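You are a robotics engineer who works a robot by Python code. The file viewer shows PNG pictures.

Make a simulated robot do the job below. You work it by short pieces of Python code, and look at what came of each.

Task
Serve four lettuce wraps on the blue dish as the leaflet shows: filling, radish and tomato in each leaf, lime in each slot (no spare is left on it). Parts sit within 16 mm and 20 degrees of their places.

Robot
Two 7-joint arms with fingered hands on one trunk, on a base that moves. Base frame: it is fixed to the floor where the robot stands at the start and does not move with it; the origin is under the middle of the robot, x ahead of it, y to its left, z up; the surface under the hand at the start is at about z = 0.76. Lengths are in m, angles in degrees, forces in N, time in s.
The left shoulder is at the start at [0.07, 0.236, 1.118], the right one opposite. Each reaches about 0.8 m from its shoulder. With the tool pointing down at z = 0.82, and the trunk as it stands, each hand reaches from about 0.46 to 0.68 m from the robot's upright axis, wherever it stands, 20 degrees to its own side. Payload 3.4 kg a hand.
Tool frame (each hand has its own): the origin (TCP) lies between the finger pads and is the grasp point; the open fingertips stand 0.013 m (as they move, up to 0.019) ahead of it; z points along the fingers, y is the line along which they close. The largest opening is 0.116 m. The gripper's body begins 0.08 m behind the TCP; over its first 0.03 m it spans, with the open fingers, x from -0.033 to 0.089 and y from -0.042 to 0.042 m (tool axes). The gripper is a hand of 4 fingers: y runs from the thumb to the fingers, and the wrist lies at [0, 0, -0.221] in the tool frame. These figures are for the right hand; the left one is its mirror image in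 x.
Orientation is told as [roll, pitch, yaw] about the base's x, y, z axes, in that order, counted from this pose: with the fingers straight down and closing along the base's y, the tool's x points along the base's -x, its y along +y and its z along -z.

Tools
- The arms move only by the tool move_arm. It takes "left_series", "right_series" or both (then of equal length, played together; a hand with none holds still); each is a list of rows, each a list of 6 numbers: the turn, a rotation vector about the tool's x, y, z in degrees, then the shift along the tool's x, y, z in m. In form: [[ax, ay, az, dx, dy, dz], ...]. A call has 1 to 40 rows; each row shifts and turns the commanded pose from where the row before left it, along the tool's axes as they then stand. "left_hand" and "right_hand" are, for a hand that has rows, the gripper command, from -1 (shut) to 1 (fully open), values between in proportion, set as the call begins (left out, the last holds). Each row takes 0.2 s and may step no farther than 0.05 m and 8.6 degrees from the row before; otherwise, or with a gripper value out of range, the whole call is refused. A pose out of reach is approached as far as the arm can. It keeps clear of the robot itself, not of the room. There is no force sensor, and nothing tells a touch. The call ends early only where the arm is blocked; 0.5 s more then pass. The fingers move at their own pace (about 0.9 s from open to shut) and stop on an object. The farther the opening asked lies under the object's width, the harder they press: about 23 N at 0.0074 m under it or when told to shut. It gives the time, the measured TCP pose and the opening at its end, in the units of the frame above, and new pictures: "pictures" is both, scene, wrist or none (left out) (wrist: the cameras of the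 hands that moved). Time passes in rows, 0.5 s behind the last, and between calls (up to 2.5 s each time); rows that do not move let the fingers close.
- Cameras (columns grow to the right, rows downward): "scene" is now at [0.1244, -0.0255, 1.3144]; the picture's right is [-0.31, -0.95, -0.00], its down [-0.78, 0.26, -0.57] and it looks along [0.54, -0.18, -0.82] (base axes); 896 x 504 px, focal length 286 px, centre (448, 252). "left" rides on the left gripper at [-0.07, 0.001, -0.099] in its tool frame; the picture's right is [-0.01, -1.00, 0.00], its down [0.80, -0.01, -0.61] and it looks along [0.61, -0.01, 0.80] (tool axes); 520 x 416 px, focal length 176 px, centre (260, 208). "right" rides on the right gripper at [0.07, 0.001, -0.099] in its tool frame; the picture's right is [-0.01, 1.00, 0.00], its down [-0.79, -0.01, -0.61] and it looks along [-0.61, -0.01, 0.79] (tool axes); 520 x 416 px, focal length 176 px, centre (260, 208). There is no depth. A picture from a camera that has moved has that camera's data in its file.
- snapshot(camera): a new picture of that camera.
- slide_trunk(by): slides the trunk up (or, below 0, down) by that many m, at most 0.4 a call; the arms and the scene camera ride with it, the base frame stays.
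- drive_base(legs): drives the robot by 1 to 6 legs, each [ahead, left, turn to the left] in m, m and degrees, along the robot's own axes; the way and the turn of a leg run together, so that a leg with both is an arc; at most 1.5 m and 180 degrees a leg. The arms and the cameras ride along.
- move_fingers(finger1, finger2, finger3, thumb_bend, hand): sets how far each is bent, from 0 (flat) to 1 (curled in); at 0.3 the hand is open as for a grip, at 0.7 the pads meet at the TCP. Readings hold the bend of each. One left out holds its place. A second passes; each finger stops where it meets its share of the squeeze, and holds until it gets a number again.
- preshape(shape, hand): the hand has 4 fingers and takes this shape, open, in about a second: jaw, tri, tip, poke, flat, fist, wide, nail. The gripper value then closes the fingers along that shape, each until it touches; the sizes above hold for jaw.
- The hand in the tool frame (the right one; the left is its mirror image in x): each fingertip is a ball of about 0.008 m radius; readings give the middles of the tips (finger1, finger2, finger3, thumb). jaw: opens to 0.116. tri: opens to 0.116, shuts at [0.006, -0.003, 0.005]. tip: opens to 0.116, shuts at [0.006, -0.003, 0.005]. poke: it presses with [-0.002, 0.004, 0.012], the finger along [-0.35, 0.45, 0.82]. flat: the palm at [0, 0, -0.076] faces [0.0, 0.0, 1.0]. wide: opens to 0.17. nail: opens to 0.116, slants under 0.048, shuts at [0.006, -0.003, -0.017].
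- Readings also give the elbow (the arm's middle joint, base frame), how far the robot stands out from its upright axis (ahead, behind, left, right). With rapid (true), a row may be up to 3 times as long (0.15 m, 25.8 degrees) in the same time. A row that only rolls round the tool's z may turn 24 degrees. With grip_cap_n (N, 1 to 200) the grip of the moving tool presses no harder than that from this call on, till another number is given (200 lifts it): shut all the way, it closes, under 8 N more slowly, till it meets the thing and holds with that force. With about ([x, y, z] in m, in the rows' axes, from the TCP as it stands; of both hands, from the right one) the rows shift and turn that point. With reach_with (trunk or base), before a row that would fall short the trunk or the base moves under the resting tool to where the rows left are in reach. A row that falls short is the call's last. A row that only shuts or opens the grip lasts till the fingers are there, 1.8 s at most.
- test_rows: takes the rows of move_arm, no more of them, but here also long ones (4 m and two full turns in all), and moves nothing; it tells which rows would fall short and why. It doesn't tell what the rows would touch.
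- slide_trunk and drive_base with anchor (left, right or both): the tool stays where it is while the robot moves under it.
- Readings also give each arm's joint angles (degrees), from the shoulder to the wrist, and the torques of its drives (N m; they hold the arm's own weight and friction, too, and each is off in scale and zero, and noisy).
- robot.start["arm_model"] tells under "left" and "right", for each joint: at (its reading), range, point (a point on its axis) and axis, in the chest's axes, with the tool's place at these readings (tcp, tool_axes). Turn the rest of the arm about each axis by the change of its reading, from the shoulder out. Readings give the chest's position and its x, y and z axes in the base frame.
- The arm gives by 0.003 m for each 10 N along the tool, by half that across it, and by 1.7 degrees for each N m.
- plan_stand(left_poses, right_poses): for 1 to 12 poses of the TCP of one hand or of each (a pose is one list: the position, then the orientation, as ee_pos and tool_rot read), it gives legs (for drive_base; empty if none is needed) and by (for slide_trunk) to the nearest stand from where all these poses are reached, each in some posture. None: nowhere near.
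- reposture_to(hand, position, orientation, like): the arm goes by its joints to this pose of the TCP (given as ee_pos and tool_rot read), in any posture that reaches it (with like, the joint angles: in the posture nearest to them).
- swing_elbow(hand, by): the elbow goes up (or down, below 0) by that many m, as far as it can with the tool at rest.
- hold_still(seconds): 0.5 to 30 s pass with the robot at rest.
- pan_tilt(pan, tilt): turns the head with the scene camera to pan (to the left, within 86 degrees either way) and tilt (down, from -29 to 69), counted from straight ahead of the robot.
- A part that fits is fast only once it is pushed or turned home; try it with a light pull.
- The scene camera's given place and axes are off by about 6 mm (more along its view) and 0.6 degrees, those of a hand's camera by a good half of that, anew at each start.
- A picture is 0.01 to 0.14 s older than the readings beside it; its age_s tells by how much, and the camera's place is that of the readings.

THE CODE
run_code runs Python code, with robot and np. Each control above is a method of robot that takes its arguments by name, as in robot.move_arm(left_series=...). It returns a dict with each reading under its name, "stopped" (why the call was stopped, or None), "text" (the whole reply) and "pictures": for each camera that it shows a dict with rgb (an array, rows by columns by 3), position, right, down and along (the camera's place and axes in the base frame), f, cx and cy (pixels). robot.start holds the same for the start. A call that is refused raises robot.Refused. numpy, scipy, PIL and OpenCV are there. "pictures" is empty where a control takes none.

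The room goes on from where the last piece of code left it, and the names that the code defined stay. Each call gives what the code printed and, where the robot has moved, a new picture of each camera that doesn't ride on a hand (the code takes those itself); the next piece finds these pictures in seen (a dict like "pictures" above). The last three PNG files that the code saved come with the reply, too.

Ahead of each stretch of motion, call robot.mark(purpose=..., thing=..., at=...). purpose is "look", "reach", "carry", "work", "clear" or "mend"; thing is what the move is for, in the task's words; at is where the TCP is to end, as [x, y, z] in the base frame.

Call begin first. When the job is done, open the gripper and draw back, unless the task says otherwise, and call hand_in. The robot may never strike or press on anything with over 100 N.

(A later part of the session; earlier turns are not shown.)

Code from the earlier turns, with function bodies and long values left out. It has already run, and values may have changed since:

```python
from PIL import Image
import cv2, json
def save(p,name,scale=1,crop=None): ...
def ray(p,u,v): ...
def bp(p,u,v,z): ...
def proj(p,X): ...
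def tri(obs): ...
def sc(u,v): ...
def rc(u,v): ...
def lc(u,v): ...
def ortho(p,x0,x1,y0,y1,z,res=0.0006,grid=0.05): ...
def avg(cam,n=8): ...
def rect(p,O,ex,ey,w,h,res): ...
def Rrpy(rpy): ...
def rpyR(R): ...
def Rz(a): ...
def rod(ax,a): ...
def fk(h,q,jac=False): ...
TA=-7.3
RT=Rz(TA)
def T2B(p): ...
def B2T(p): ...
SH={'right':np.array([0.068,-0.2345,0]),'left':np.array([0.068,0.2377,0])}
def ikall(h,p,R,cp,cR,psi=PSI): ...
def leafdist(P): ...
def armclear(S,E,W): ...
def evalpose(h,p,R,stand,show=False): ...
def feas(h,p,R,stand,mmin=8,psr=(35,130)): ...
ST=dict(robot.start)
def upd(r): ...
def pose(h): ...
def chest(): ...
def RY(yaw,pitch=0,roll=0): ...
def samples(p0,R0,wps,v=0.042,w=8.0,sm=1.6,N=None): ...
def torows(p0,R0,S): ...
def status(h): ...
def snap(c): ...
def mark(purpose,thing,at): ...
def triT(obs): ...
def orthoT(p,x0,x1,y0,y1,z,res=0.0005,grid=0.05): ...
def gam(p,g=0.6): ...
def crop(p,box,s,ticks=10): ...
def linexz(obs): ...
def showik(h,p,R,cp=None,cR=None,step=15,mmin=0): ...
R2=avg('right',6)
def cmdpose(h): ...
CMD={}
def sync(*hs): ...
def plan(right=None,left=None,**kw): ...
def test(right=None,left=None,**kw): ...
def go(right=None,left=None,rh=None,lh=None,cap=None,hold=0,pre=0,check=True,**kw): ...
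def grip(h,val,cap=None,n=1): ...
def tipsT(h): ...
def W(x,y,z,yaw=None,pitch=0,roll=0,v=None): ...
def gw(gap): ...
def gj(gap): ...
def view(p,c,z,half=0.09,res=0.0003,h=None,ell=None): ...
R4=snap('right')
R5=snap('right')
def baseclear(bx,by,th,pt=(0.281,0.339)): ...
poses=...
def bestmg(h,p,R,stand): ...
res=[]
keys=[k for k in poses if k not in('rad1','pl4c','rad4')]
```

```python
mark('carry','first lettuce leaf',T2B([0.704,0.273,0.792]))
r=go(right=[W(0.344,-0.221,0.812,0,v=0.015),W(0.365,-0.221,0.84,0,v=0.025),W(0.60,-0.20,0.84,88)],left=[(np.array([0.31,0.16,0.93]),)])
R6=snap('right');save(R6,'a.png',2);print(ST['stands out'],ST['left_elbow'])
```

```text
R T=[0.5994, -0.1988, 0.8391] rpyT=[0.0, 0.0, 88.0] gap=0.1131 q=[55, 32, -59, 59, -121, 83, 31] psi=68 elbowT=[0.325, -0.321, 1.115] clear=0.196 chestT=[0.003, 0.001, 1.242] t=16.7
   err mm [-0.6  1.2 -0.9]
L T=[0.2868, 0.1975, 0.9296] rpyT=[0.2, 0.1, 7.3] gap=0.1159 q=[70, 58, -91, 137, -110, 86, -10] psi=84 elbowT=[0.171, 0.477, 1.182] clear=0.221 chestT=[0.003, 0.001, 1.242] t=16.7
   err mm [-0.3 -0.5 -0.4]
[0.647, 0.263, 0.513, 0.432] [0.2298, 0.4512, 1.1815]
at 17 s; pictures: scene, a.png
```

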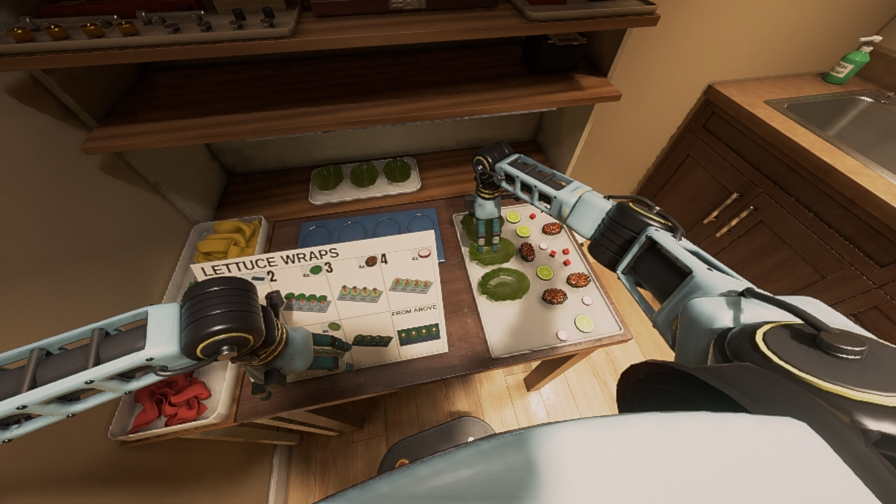

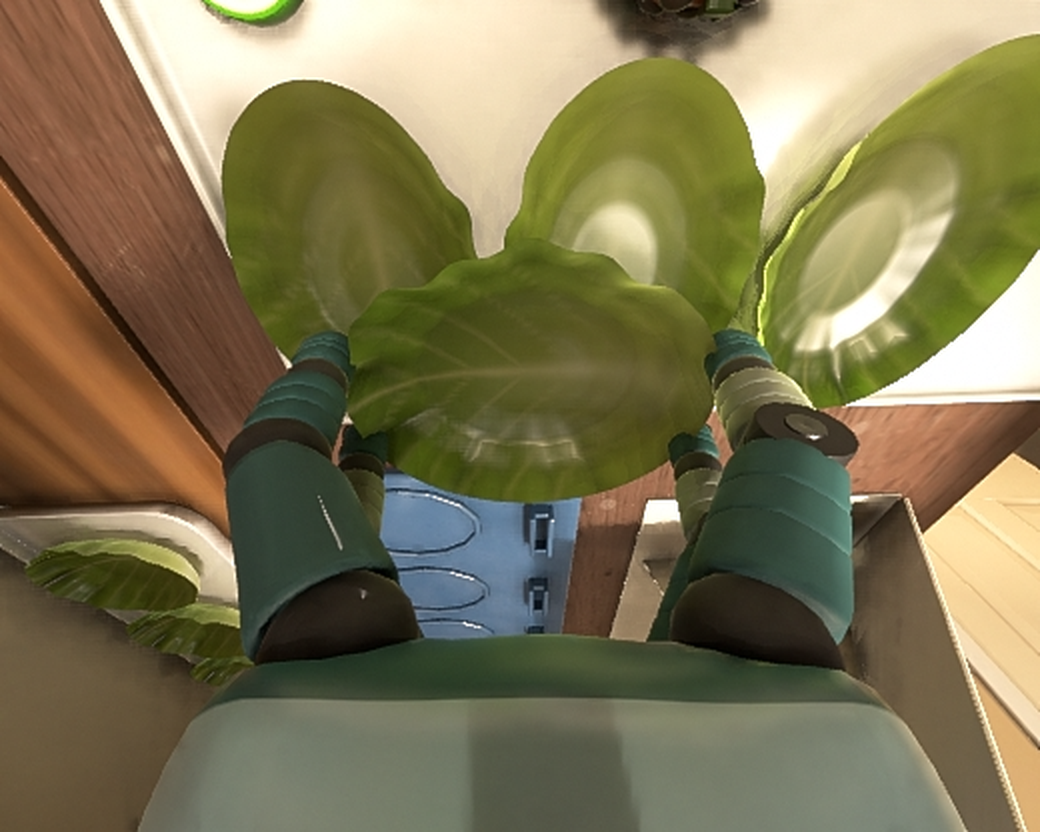

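```python
R7=snap('right')
Image.fromarray(np.vstack([crop(gam(p,0.75),(120,105,400,265),4,20) for p in (R5,R7)])).save('a.png')
print(ST['right_fingertips'],ST['right_bend'])
Image.fromarray(crop(gam(R7,0.9),(185,235,300,325),10,10)).save('b.png')
showik('left',*pose('left'))
```

```text
[[0.0192, 0.0641, 0.0047], [-0.0195, 0.0609, 0.006], [-0.0192, -0.0633, 0.0057], [0.0195, -0.0645, 0.0039]] [0.31, 0.33, 0.31, 0.32]
  psi 60.0 [33, 50, -54, 137, -123, 105, -19] mg 7 [0.13 0.45 1.09] cl 0.221
  psi 75.0 [54, 56, -75, 137, -115, 93, -13] mg 7 [0.16 0.47 1.15] cl 0.221
  psi 90.0 [80, 56, -101, 137, -108, 81, -8] mg 7 [0.18 0.48 1.21] cl 0.221
  psi 105.0 [103, 51, -124, 137, -102, 68, -4] mg 7 [0.2  0.46 1.27] cl 0.221
  psi 120.0 [119, 41, -139, 137, -96, 55, -2] mg 7 [0.22 0.44 1.33] cl 0.221
  psi 120.0 [-61, 139, 41, 137, -96, 55, -2] mg 5 [0.22 0.44 1.33] cl 0.221
at 17 s; pictures: a.png, b.png
```

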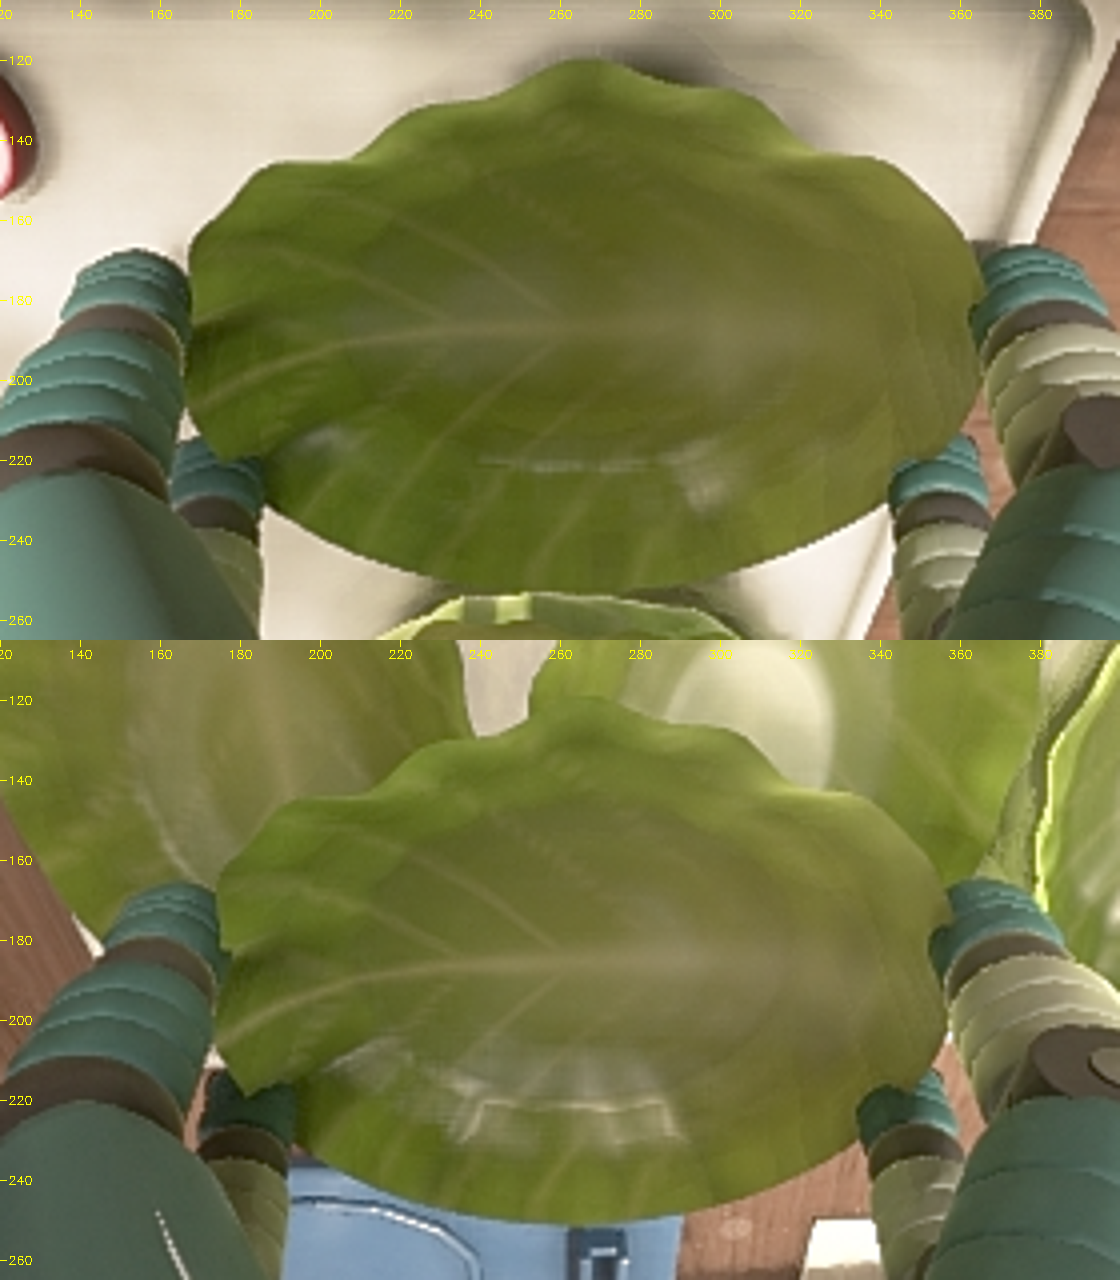

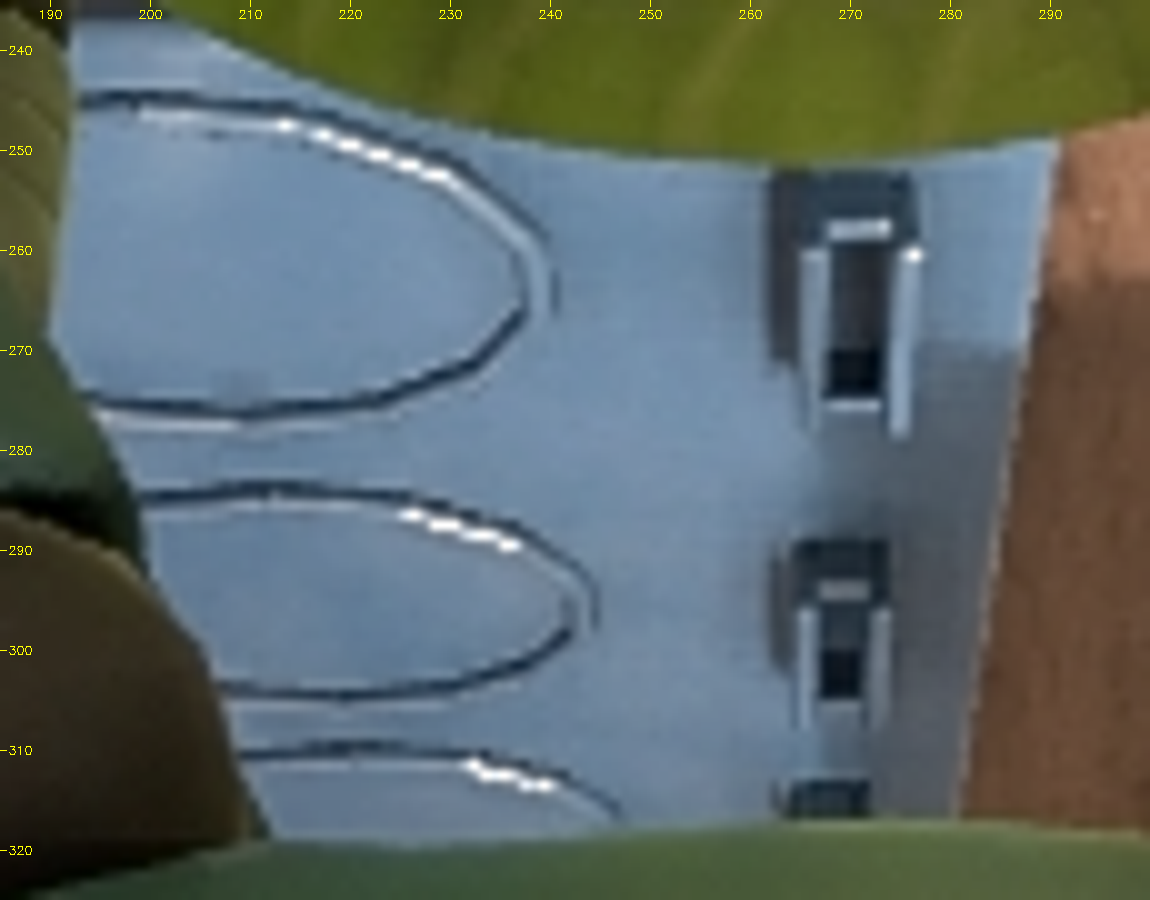

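```python
mark('carry','first lettuce leaf',T2B([0.704,0.273,0.792]))
r=upd(robot.swing_elbow(hand='left',by=-0.125));status('left');print(r['stopped'],ST['stands out'],ST['left_elbow'],ST['right_finger_gap'])
E=np.array(ST['left_elbow']);print(np.array([0.10,0.095,0])+Rz(39)@E)
```

```text
L T=[0.2869, 0.1977, 0.9296] rpyT=[0.1, 0.2, 7.4] gap=0.1159 q=[23, 45, -44, 137, -128, 111, -24] psi=52 elbowT=[0.118, 0.434, 1.059] clear=0.221 chestT=[0.003, 0.001, 1.242] t=18.3
None [0.647, 0.263, 0.489, 0.432] [0.1725, 0.4153, 1.0593] 0.1132
[-0.02729908  0.52630649  1.0593    ]
at 18 s; pictures: scene
```

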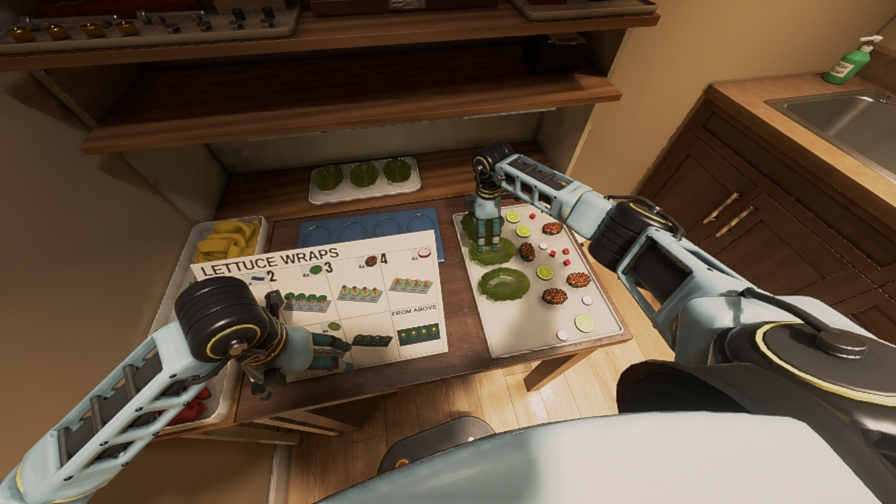

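```python
def leg_to(xT,yT,th):
    x,y,hd=ST['robot x, y, heading'];tgt=T2B([xT,yT,0]);dth=th+TA-hd
    d=Rz(-hd)@(tgt-[x,y,0]);a=np.radians(dth)/2
    d=Rz(-dth/2)@d*(a/np.sin(a) if abs(a)>1e-6 else 1)
    return [float(d[0]),float(d[1]),float(dth)]
def basestat():
    x,y,hd=ST['robot x, y, heading'];b=B2T([x,y,0]);print('base T',b[:2].round(4),'theta',hd-TA,'legclear %.3f'%baseclear(b[0],b[1],hd-TA))
lg=leg_to(0.10,0.095,39);print(lg)
r=upd(robot.drive_base(legs=[lg],anchor='right'));CMD.clear()
print(r['stopped']);basestat();status('right');status('left');print(r['text'][:300])
R8=snap('right');save(R8,'a.png',2)
```

```text
[0.13137504224914998, 0.05011625101383512, 31.7]
None
base T [0.0998 0.0963] theta 38.6 legclear 0.058
R T=[0.5989, -0.2041, 0.839] rpyT=[0.1, 0.4, 87.6] gap=0.1136 q=[14, 114, -75, 110, -78, 29, 34] psi=148 elbowT=[0.453, -0.255, 1.327] clear=0.203 chestT=[0.103, 0.095, 1.243] t=23.4
L T=[0.2443, 0.4134, 0.9309] rpyT=[0.2, -0.0, 38.5] gap=0.1159 q=[24, 45, -45, 137, -128, 111, -24] psi=52 elbowT=[-0.023, 0.526, 1.058] clear=0.260 chestT=[0.103, 0.095, 1.243] t=23.4
time_s: 23.4
left_ee_pos: [0.2948, 0.379, 0.9309]
left_tool_rot: [0.2, 0.0, 31.2]
left_finger_gap: 0.1159
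left_shape: jaw
left_bend: [0.3, 0.3, 0.3, 0.3]
left_fingertips: [[-0.0186, 0.0664, 0.0055], [0.0192, 0.066, 0.0049], [0.0188, -0.066, 0.0052], [-0.0189, -0.0664, 0.0043]]
left_joint angles: [23
at 23 s; pictures: scene, a.png
```

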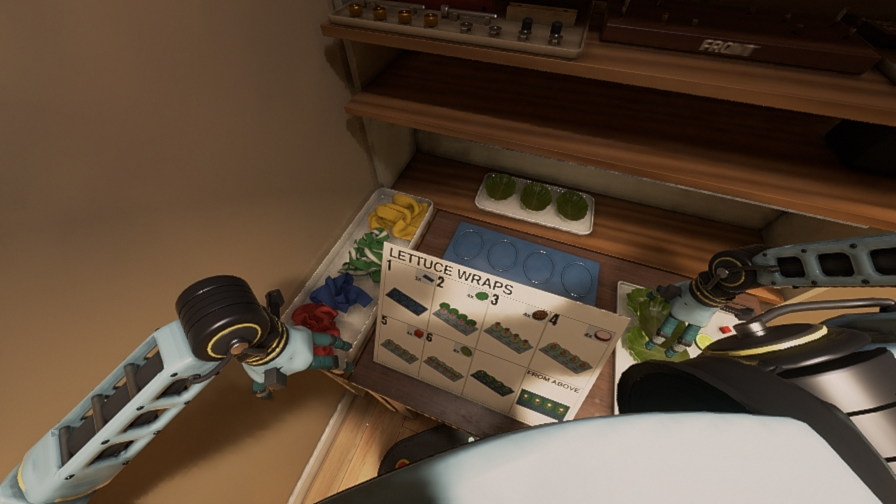

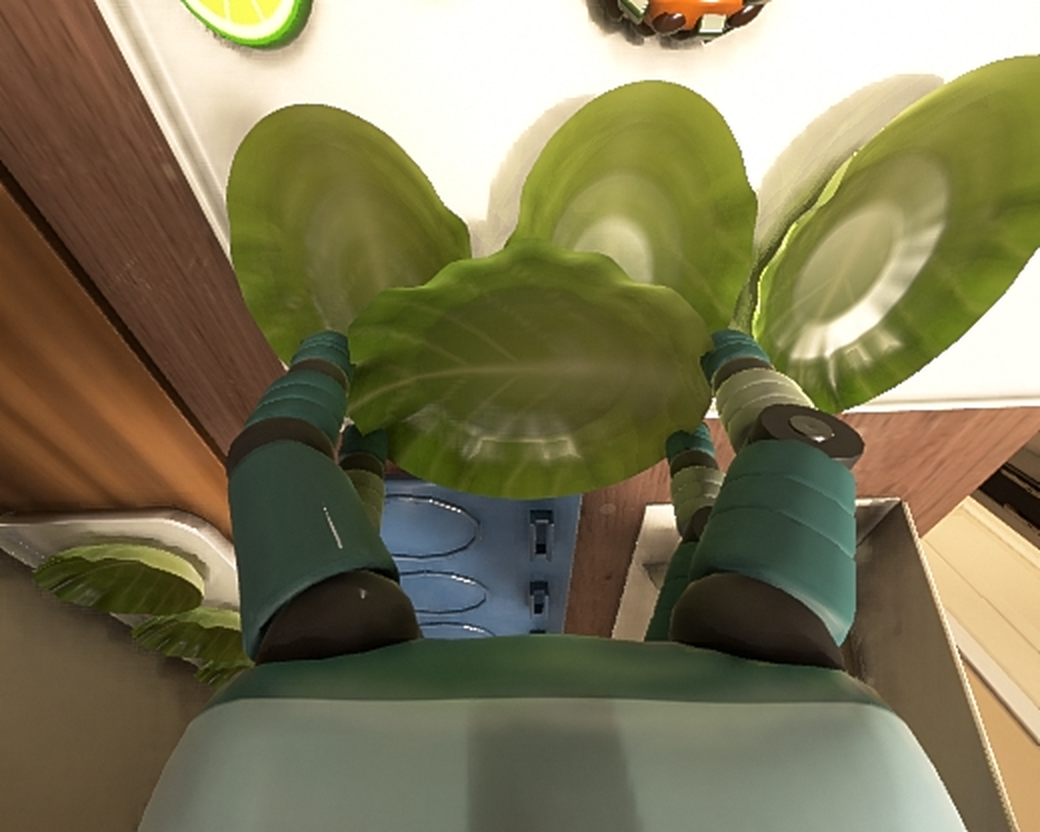

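```python
S4=avg('scene',4)
PL=[(0.694,-0.033),(0.697,0.069),(0.701,0.171),(0.704,0.273)]
def viewbox(p,x0,x1,y0,y1,z,res=0.0004,ell=None,pts=None,grid=0.05):
    im=orthoT(p,x0,x1,y0,y1,z,res,grid)
    px=lambda x,y:(int(round((y1-y)/res)),int(round((x1-x)/res)))
    for e in (ell or []): cv2.ellipse(im,px(e[0],e[1]),(int(round(e[3]/res)),int(round(e[2]/res))),-e[4],0,360,(255,0,0),1)
    for t in (pts or []): cv2.drawMarker(im,px(t[0],t[1]),(255,0,255),0,11,1)
    return im
E=[(x,y,0.052,0.038,-2) for x,y in PL]
Image.fromarray(np.vstack([viewbox(gam(p,0.8),0.54,0.81,-0.12,0.36,0.767,0.0004,E) for p in (S4,R8)])).save('a.png')
Image.fromarray(np.vstack([viewbox(gam(p,0.8),0.54,0.81,-0.12,0.36,0.767,0.0004,E) for p in (R7,R4)])).save('b.png')
test(right=[W(0.65,-0.10,0.835,88),W(0.665,0.20,0.825,88),W(0.68,0.273,0.815,88),W(0.704,0.273,0.795,88)])
```

```text
{'right_series': 15} every row is in reach
at 23 s; pictures: scene, a.png, b.png
```

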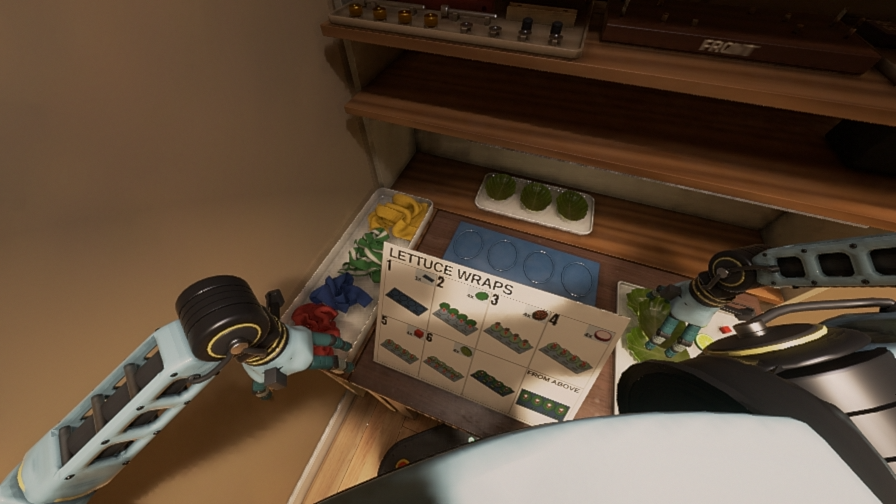

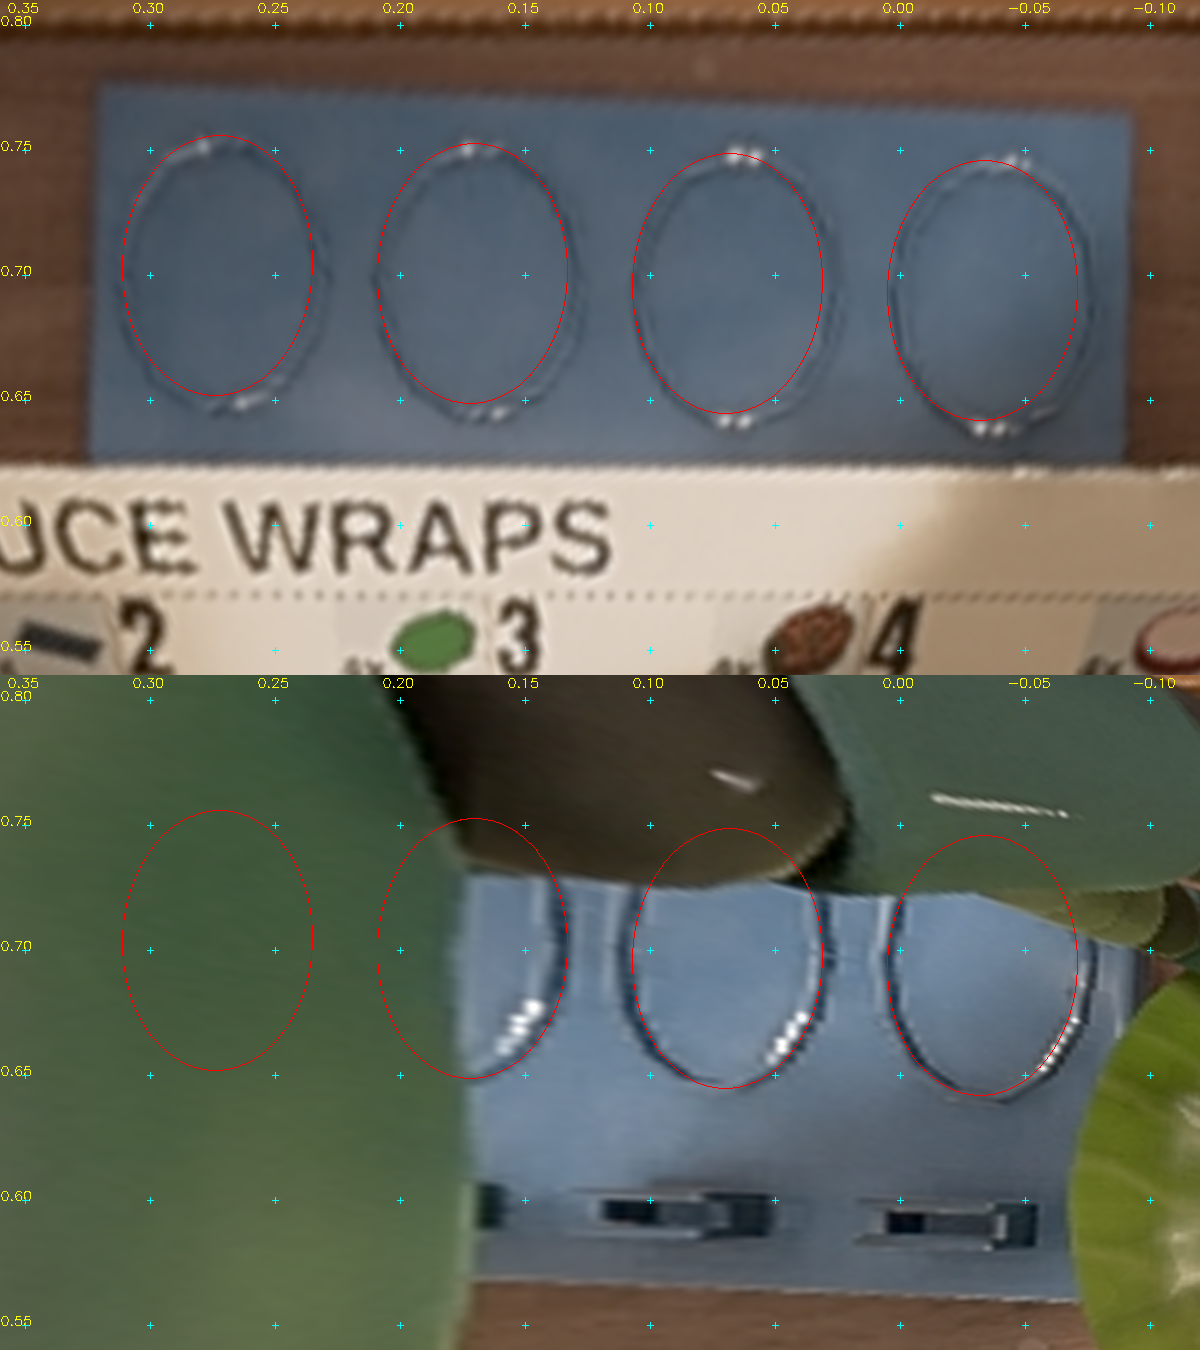

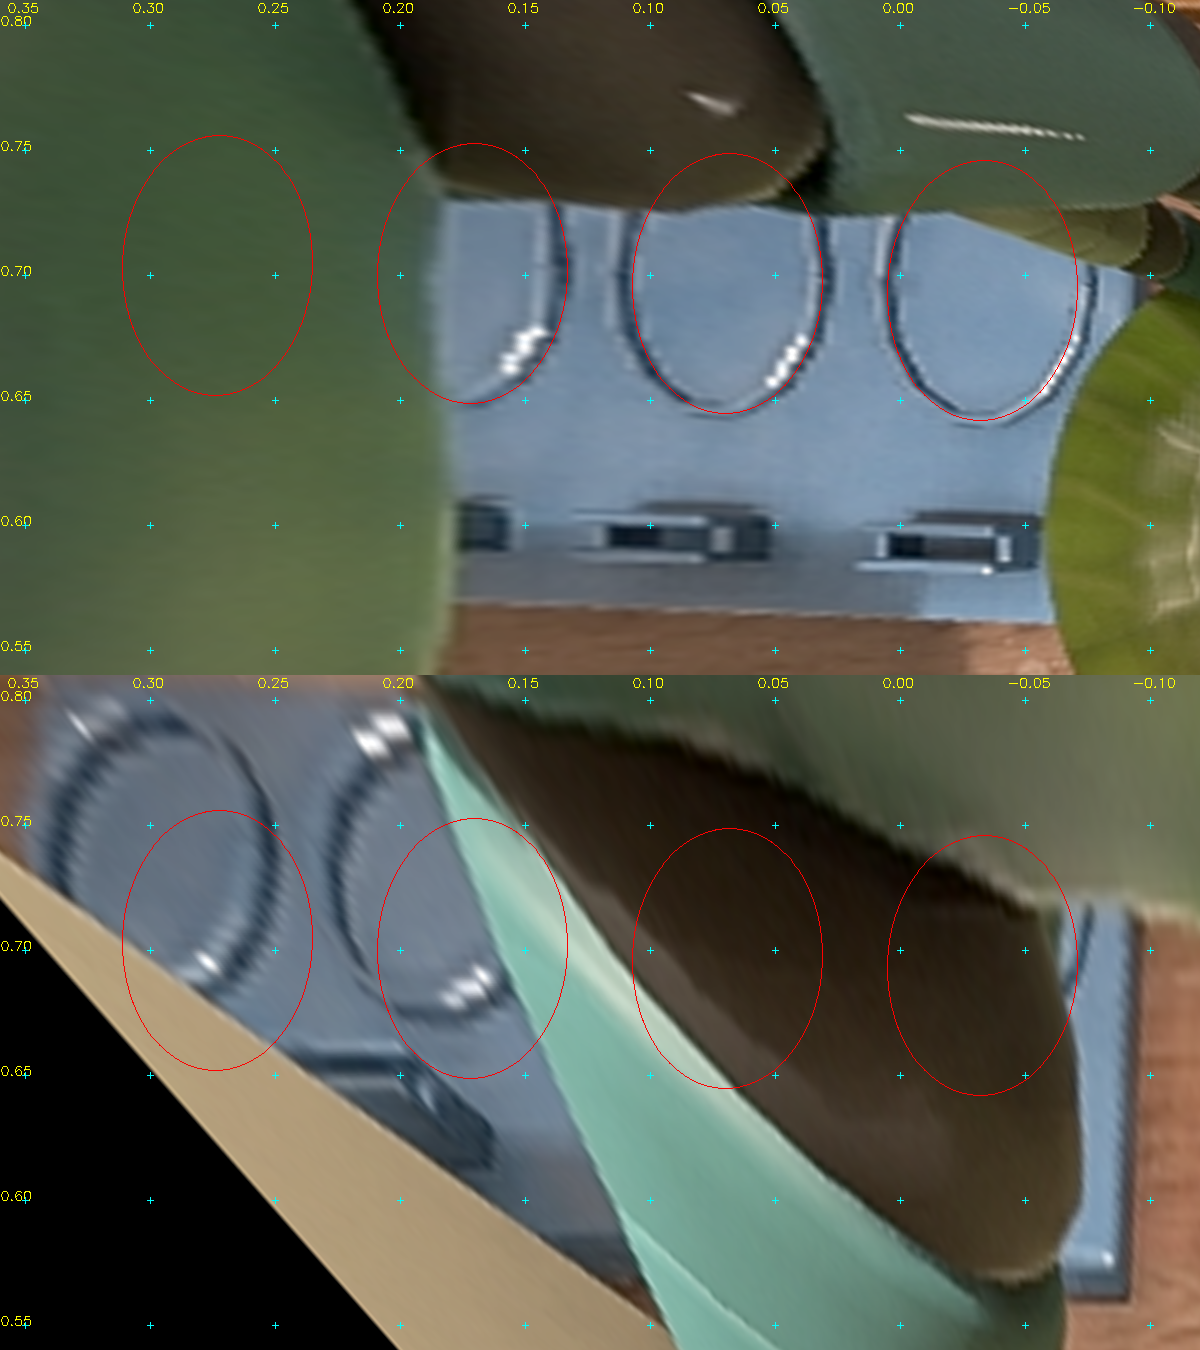

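```python
PL=[(0.692,-0.036),(0.695,0.066),(0.699,0.168),(0.702,0.270)]
r=go(right=[W(0.65,-0.10,0.835,88),W(0.665,0.19,0.825,88),W(0.68,0.26,0.815,88),W(0.70,0.27,0.803,88,v=0.02)],cap=5)
R9=snap('right');save(R9,'a.png',2)
E=[(x,y,0.053,0.040,-2) for x,y in PL]
Image.fromarray(np.hstack([viewbox(gam(R9,0.8),0.54,0.81,0.12,0.40,z,0.0004,E,grid=0.025) for z in (0.769,0.807)])).save('b.png')
```

```text
R T=[0.7005, 0.2702, 0.8023] rpyT=[-0.1, 0.2, 88.2] gap=0.1131 q=[54, 22, -58, 48, -126, 79, 61] psi=60 elbowT=[0.524, 0.029, 1.096] clear=0.091 chestT=[0.102, 0.098, 1.241] t=27.0
   err mm [ 0.5  0.2 -0.7]
at 27 s; pictures: scene, a.png, b.png
```

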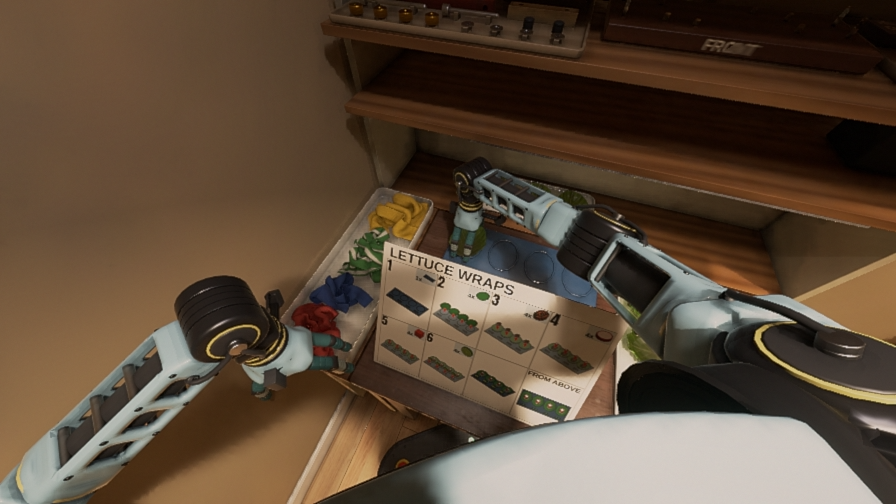

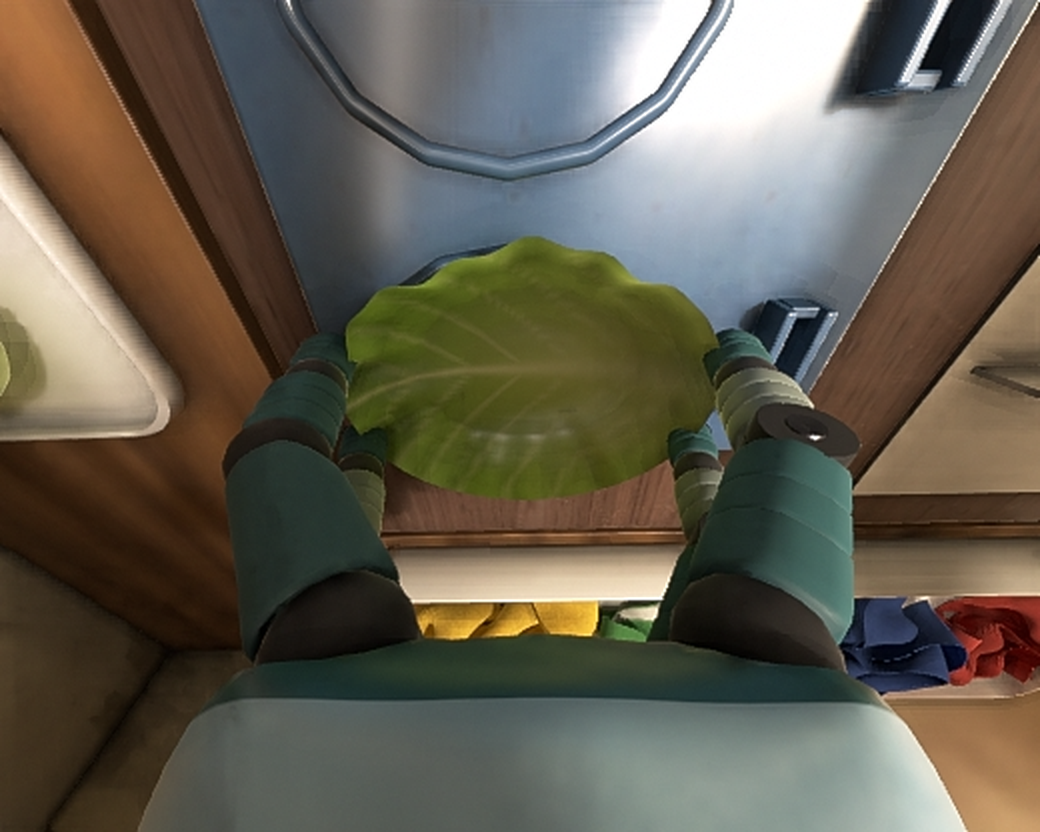

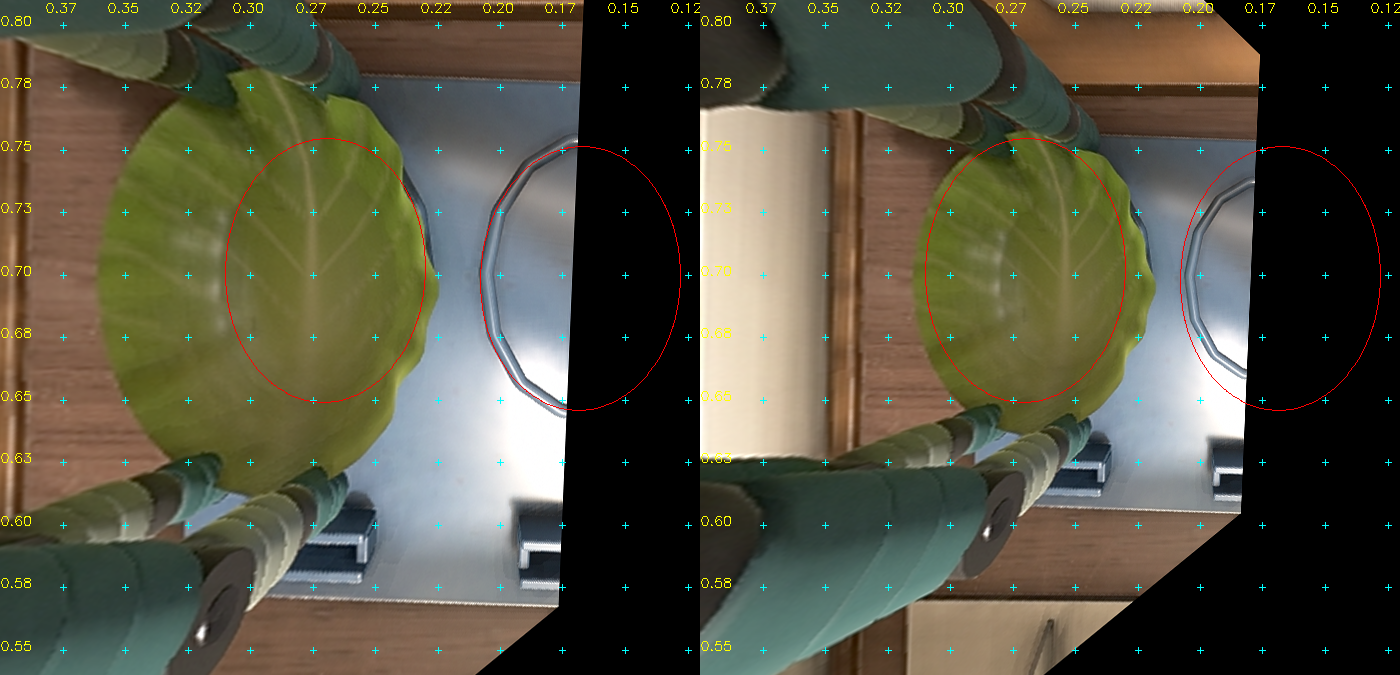

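```python
S5=avg('scene',4)
Image.fromarray(np.hstack([crop(gam(S5),(320,10,400,130),8),crop(gam(S5),(430,130,550,250),8)])).save('a.png')
Wr=pose('right')[0]-0.221*pose('right')[1][:,2]
print(proj(S5,Wr),(Wr-S5['position'])@S5['along'])
for y in (0.0,0.27,0.5): print(y,proj(S5,T2B([0.737,y,1.095])),proj(S5,T2B([0.737,y,1.077])))
im=gam(S5)['rgb'].copy();im=cv2.resize(im,None,fx=2,fy=2,interpolation=cv2.INTER_CUBIC)
for y in np.arange(-0.55,0.6,0.05):
    for z in (1.077,1.095,1.227,1.245):
        cv2.circle(im,tuple(int(round(2*c)) for c in proj(S5,T2B([0.737,y,z]))),2,(0,255,255),-1)
Image.fromarray(im).save('b.png')
```

```text
[476.24529467 174.01652862] 0.6243898390356024
0.0 [624.90133613 164.85521522] [620.11221699 172.60657564]
0.27 [484.90046197 135.02003625] [483.98546557 142.81181431]
0.5 [384.43837854 113.61085393] [385.88543265 121.34015619]
at 27 s; pictures: a.png, b.png
```

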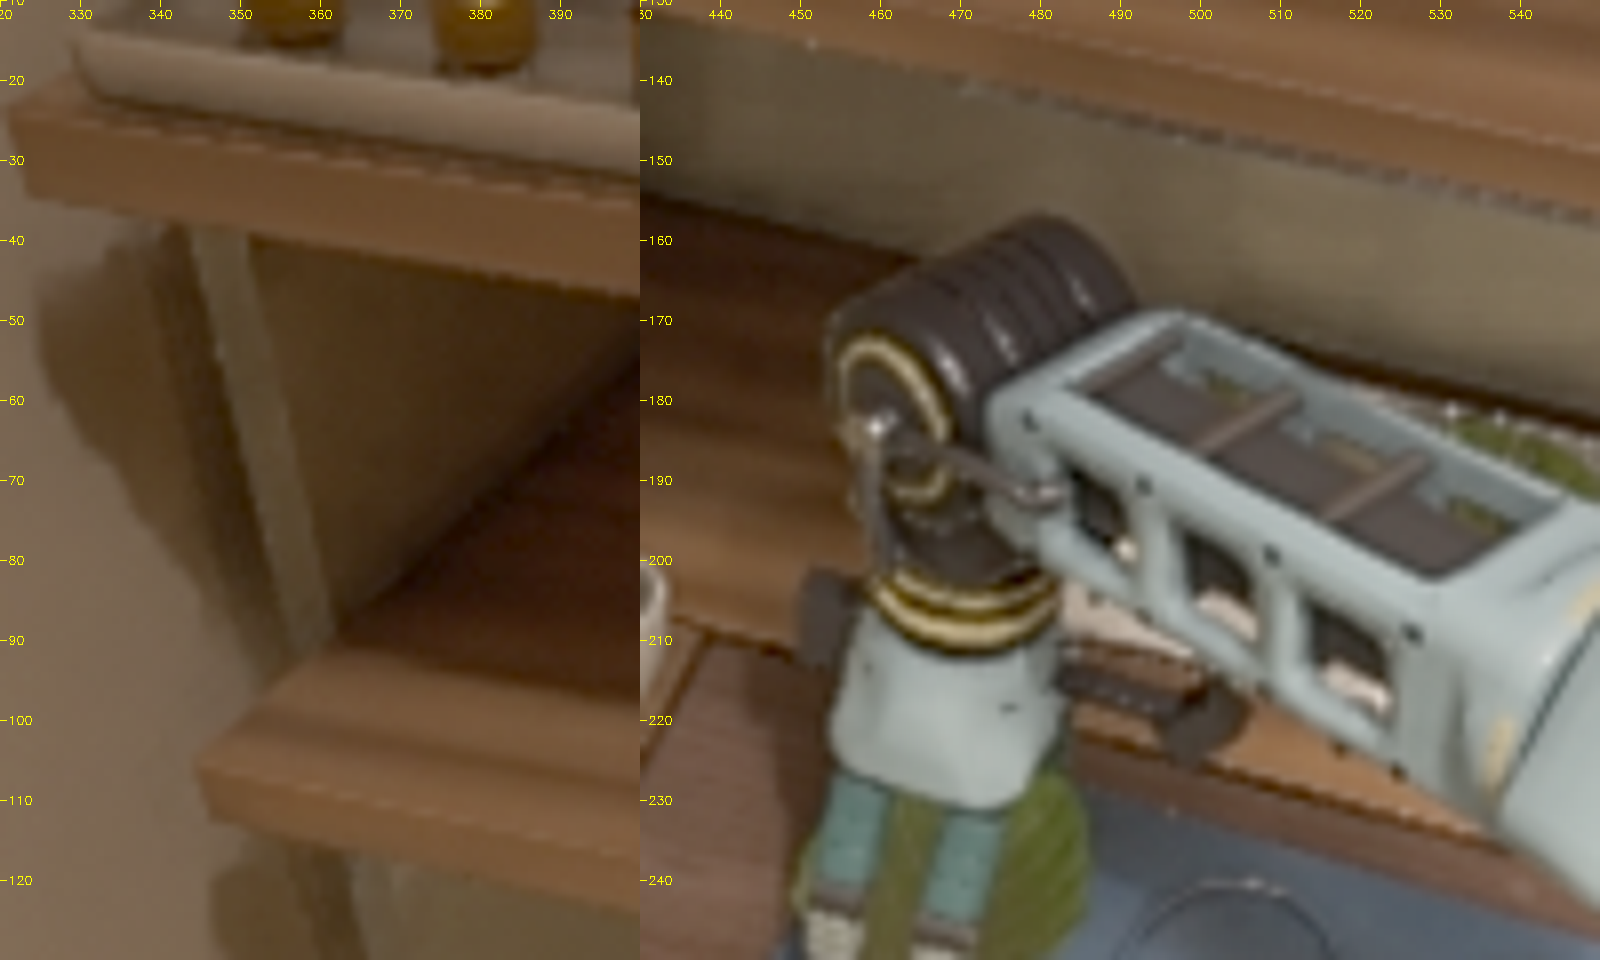

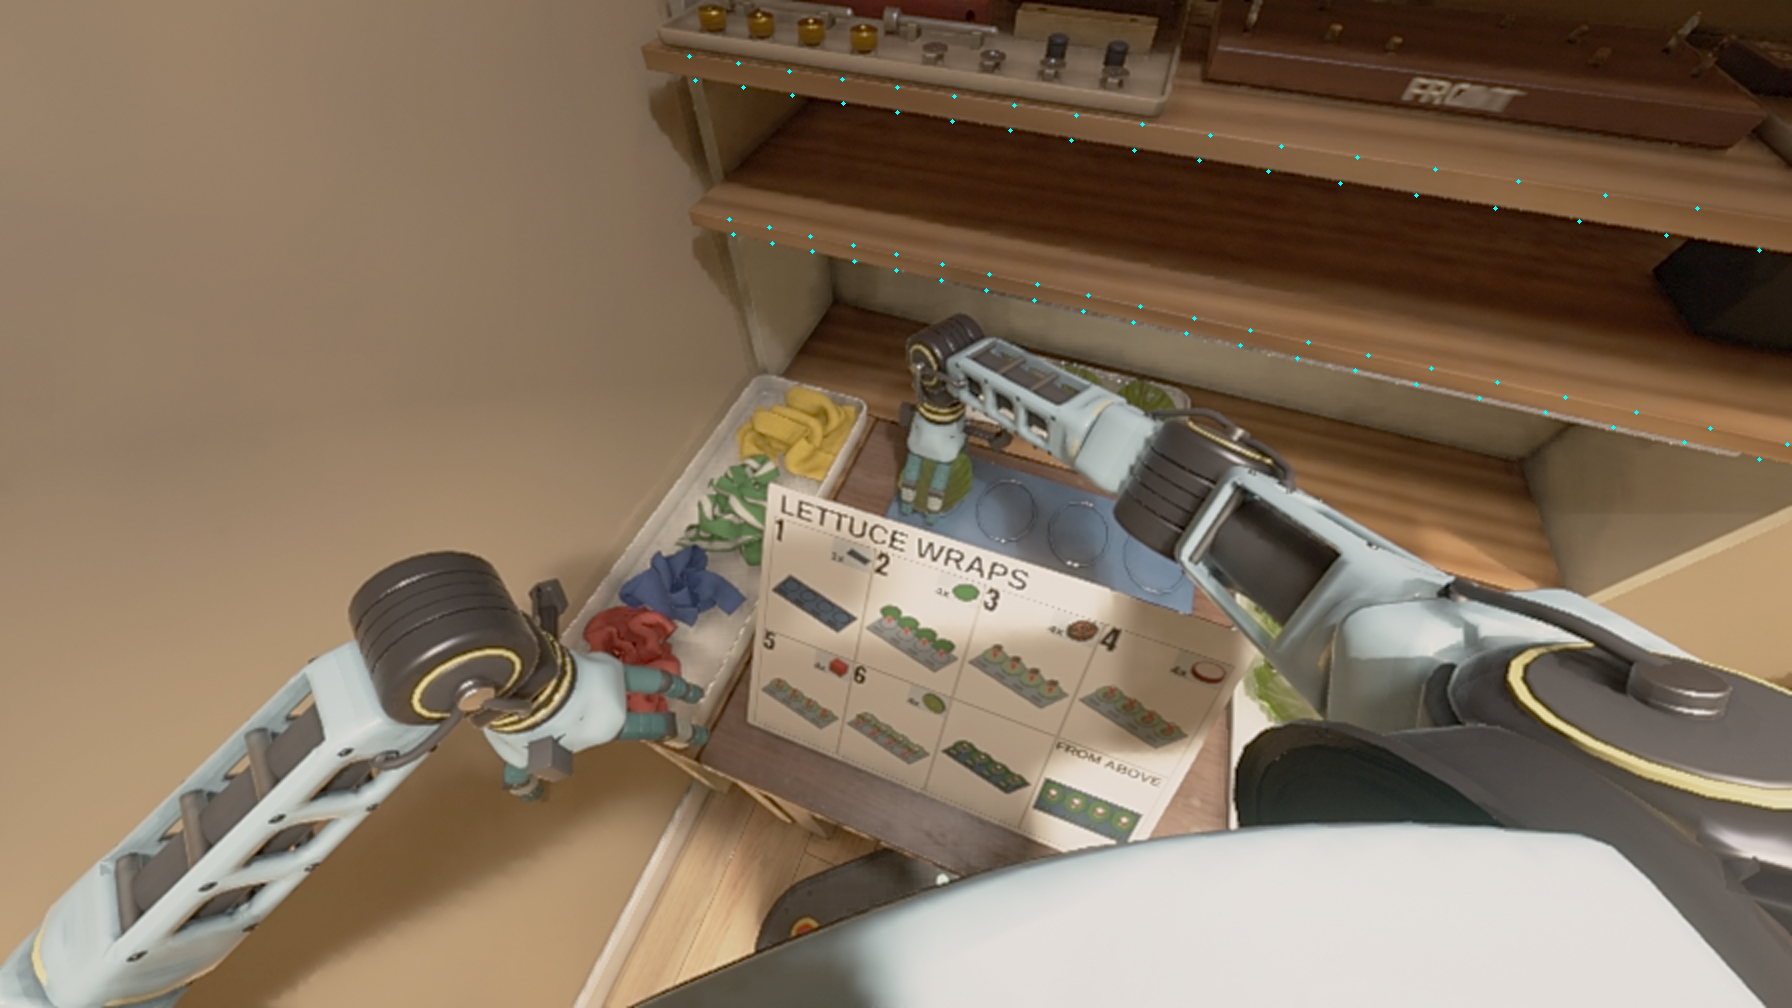

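```python
def shelfdist(P):
    T=np.atleast_2d(P)@RT;dx=np.maximum(0,0.737-T[:,0]);dz=np.minimum(np.maximum(0,np.maximum(1.077-T[:,2],T[:,2]-1.097)),np.maximum(0,1.227-T[:,2]));return np.hypot(dx,dz)
_plan0=plan
def plan(right=None,left=None,**kw):
    d={k:v for k,v in (('right',right),('left',left)) if v}
    for h in d:
        if h not in CMD: sync(h)
    N=max(len(samples(*CMD[h],d[h],**kw)) for h in d);SS={h:samples(*CMD[h],d[h],N=N,**kw) for h in d}
    for h in d:
        Ws=np.array([p-0.221*R[:,2] for p,R in SS[h]]);a=shelfdist(Ws).min();b=leafdist(Ws).min()
        if a<0.058 or b<0.07: raise RuntimeError('wrist near shelf %.3f / leaflet %.3f'%(a,b))
    return {h+'_series':torows(*CMD[h],SS[h]) for h in d},{h:SS[h][-1] for h in d}
r=go(right=[W(0.7055,0.270,0.7945,88,v=0.008)])
mark('clear','first lettuce leaf',T2B([0.665,0.15,0.825]))
r=grip('right',gw(0.148))
R10=snap('right');save(R10,'a.png',2)
Image.fromarray(np.hstack([viewbox(gam(R10,0.8),0.54,0.81,0.12,0.40,z,0.0004,[(0.703,0.268,0.066,0.049,-2)],grid=0.025) for z in (0.770,0.797)])).save('b.png')
```

```text
R T=[0.7044, 0.271, 0.7971] rpyT=[-0.2, 0.3, 88.2] gap=0.1130 q=[54, 20, -58, 44, -126, 78, 58] psi=62 elbowT=[0.523, 0.041, 1.102] clear=0.095 chestT=[0.101, 0.098, 1.242] t=28.2
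   err mm [-1.1  1.   2.6]
gap 0.1491 tips [[0.0196, 0.0818, -0.0043], [-0.0189, 0.0815, -0.0054], [-0.0184, -0.0819, -0.0057], [0.0202, -0.0816, -0.0044]]
at 29 s; pictures: scene, a.png, b.png
```

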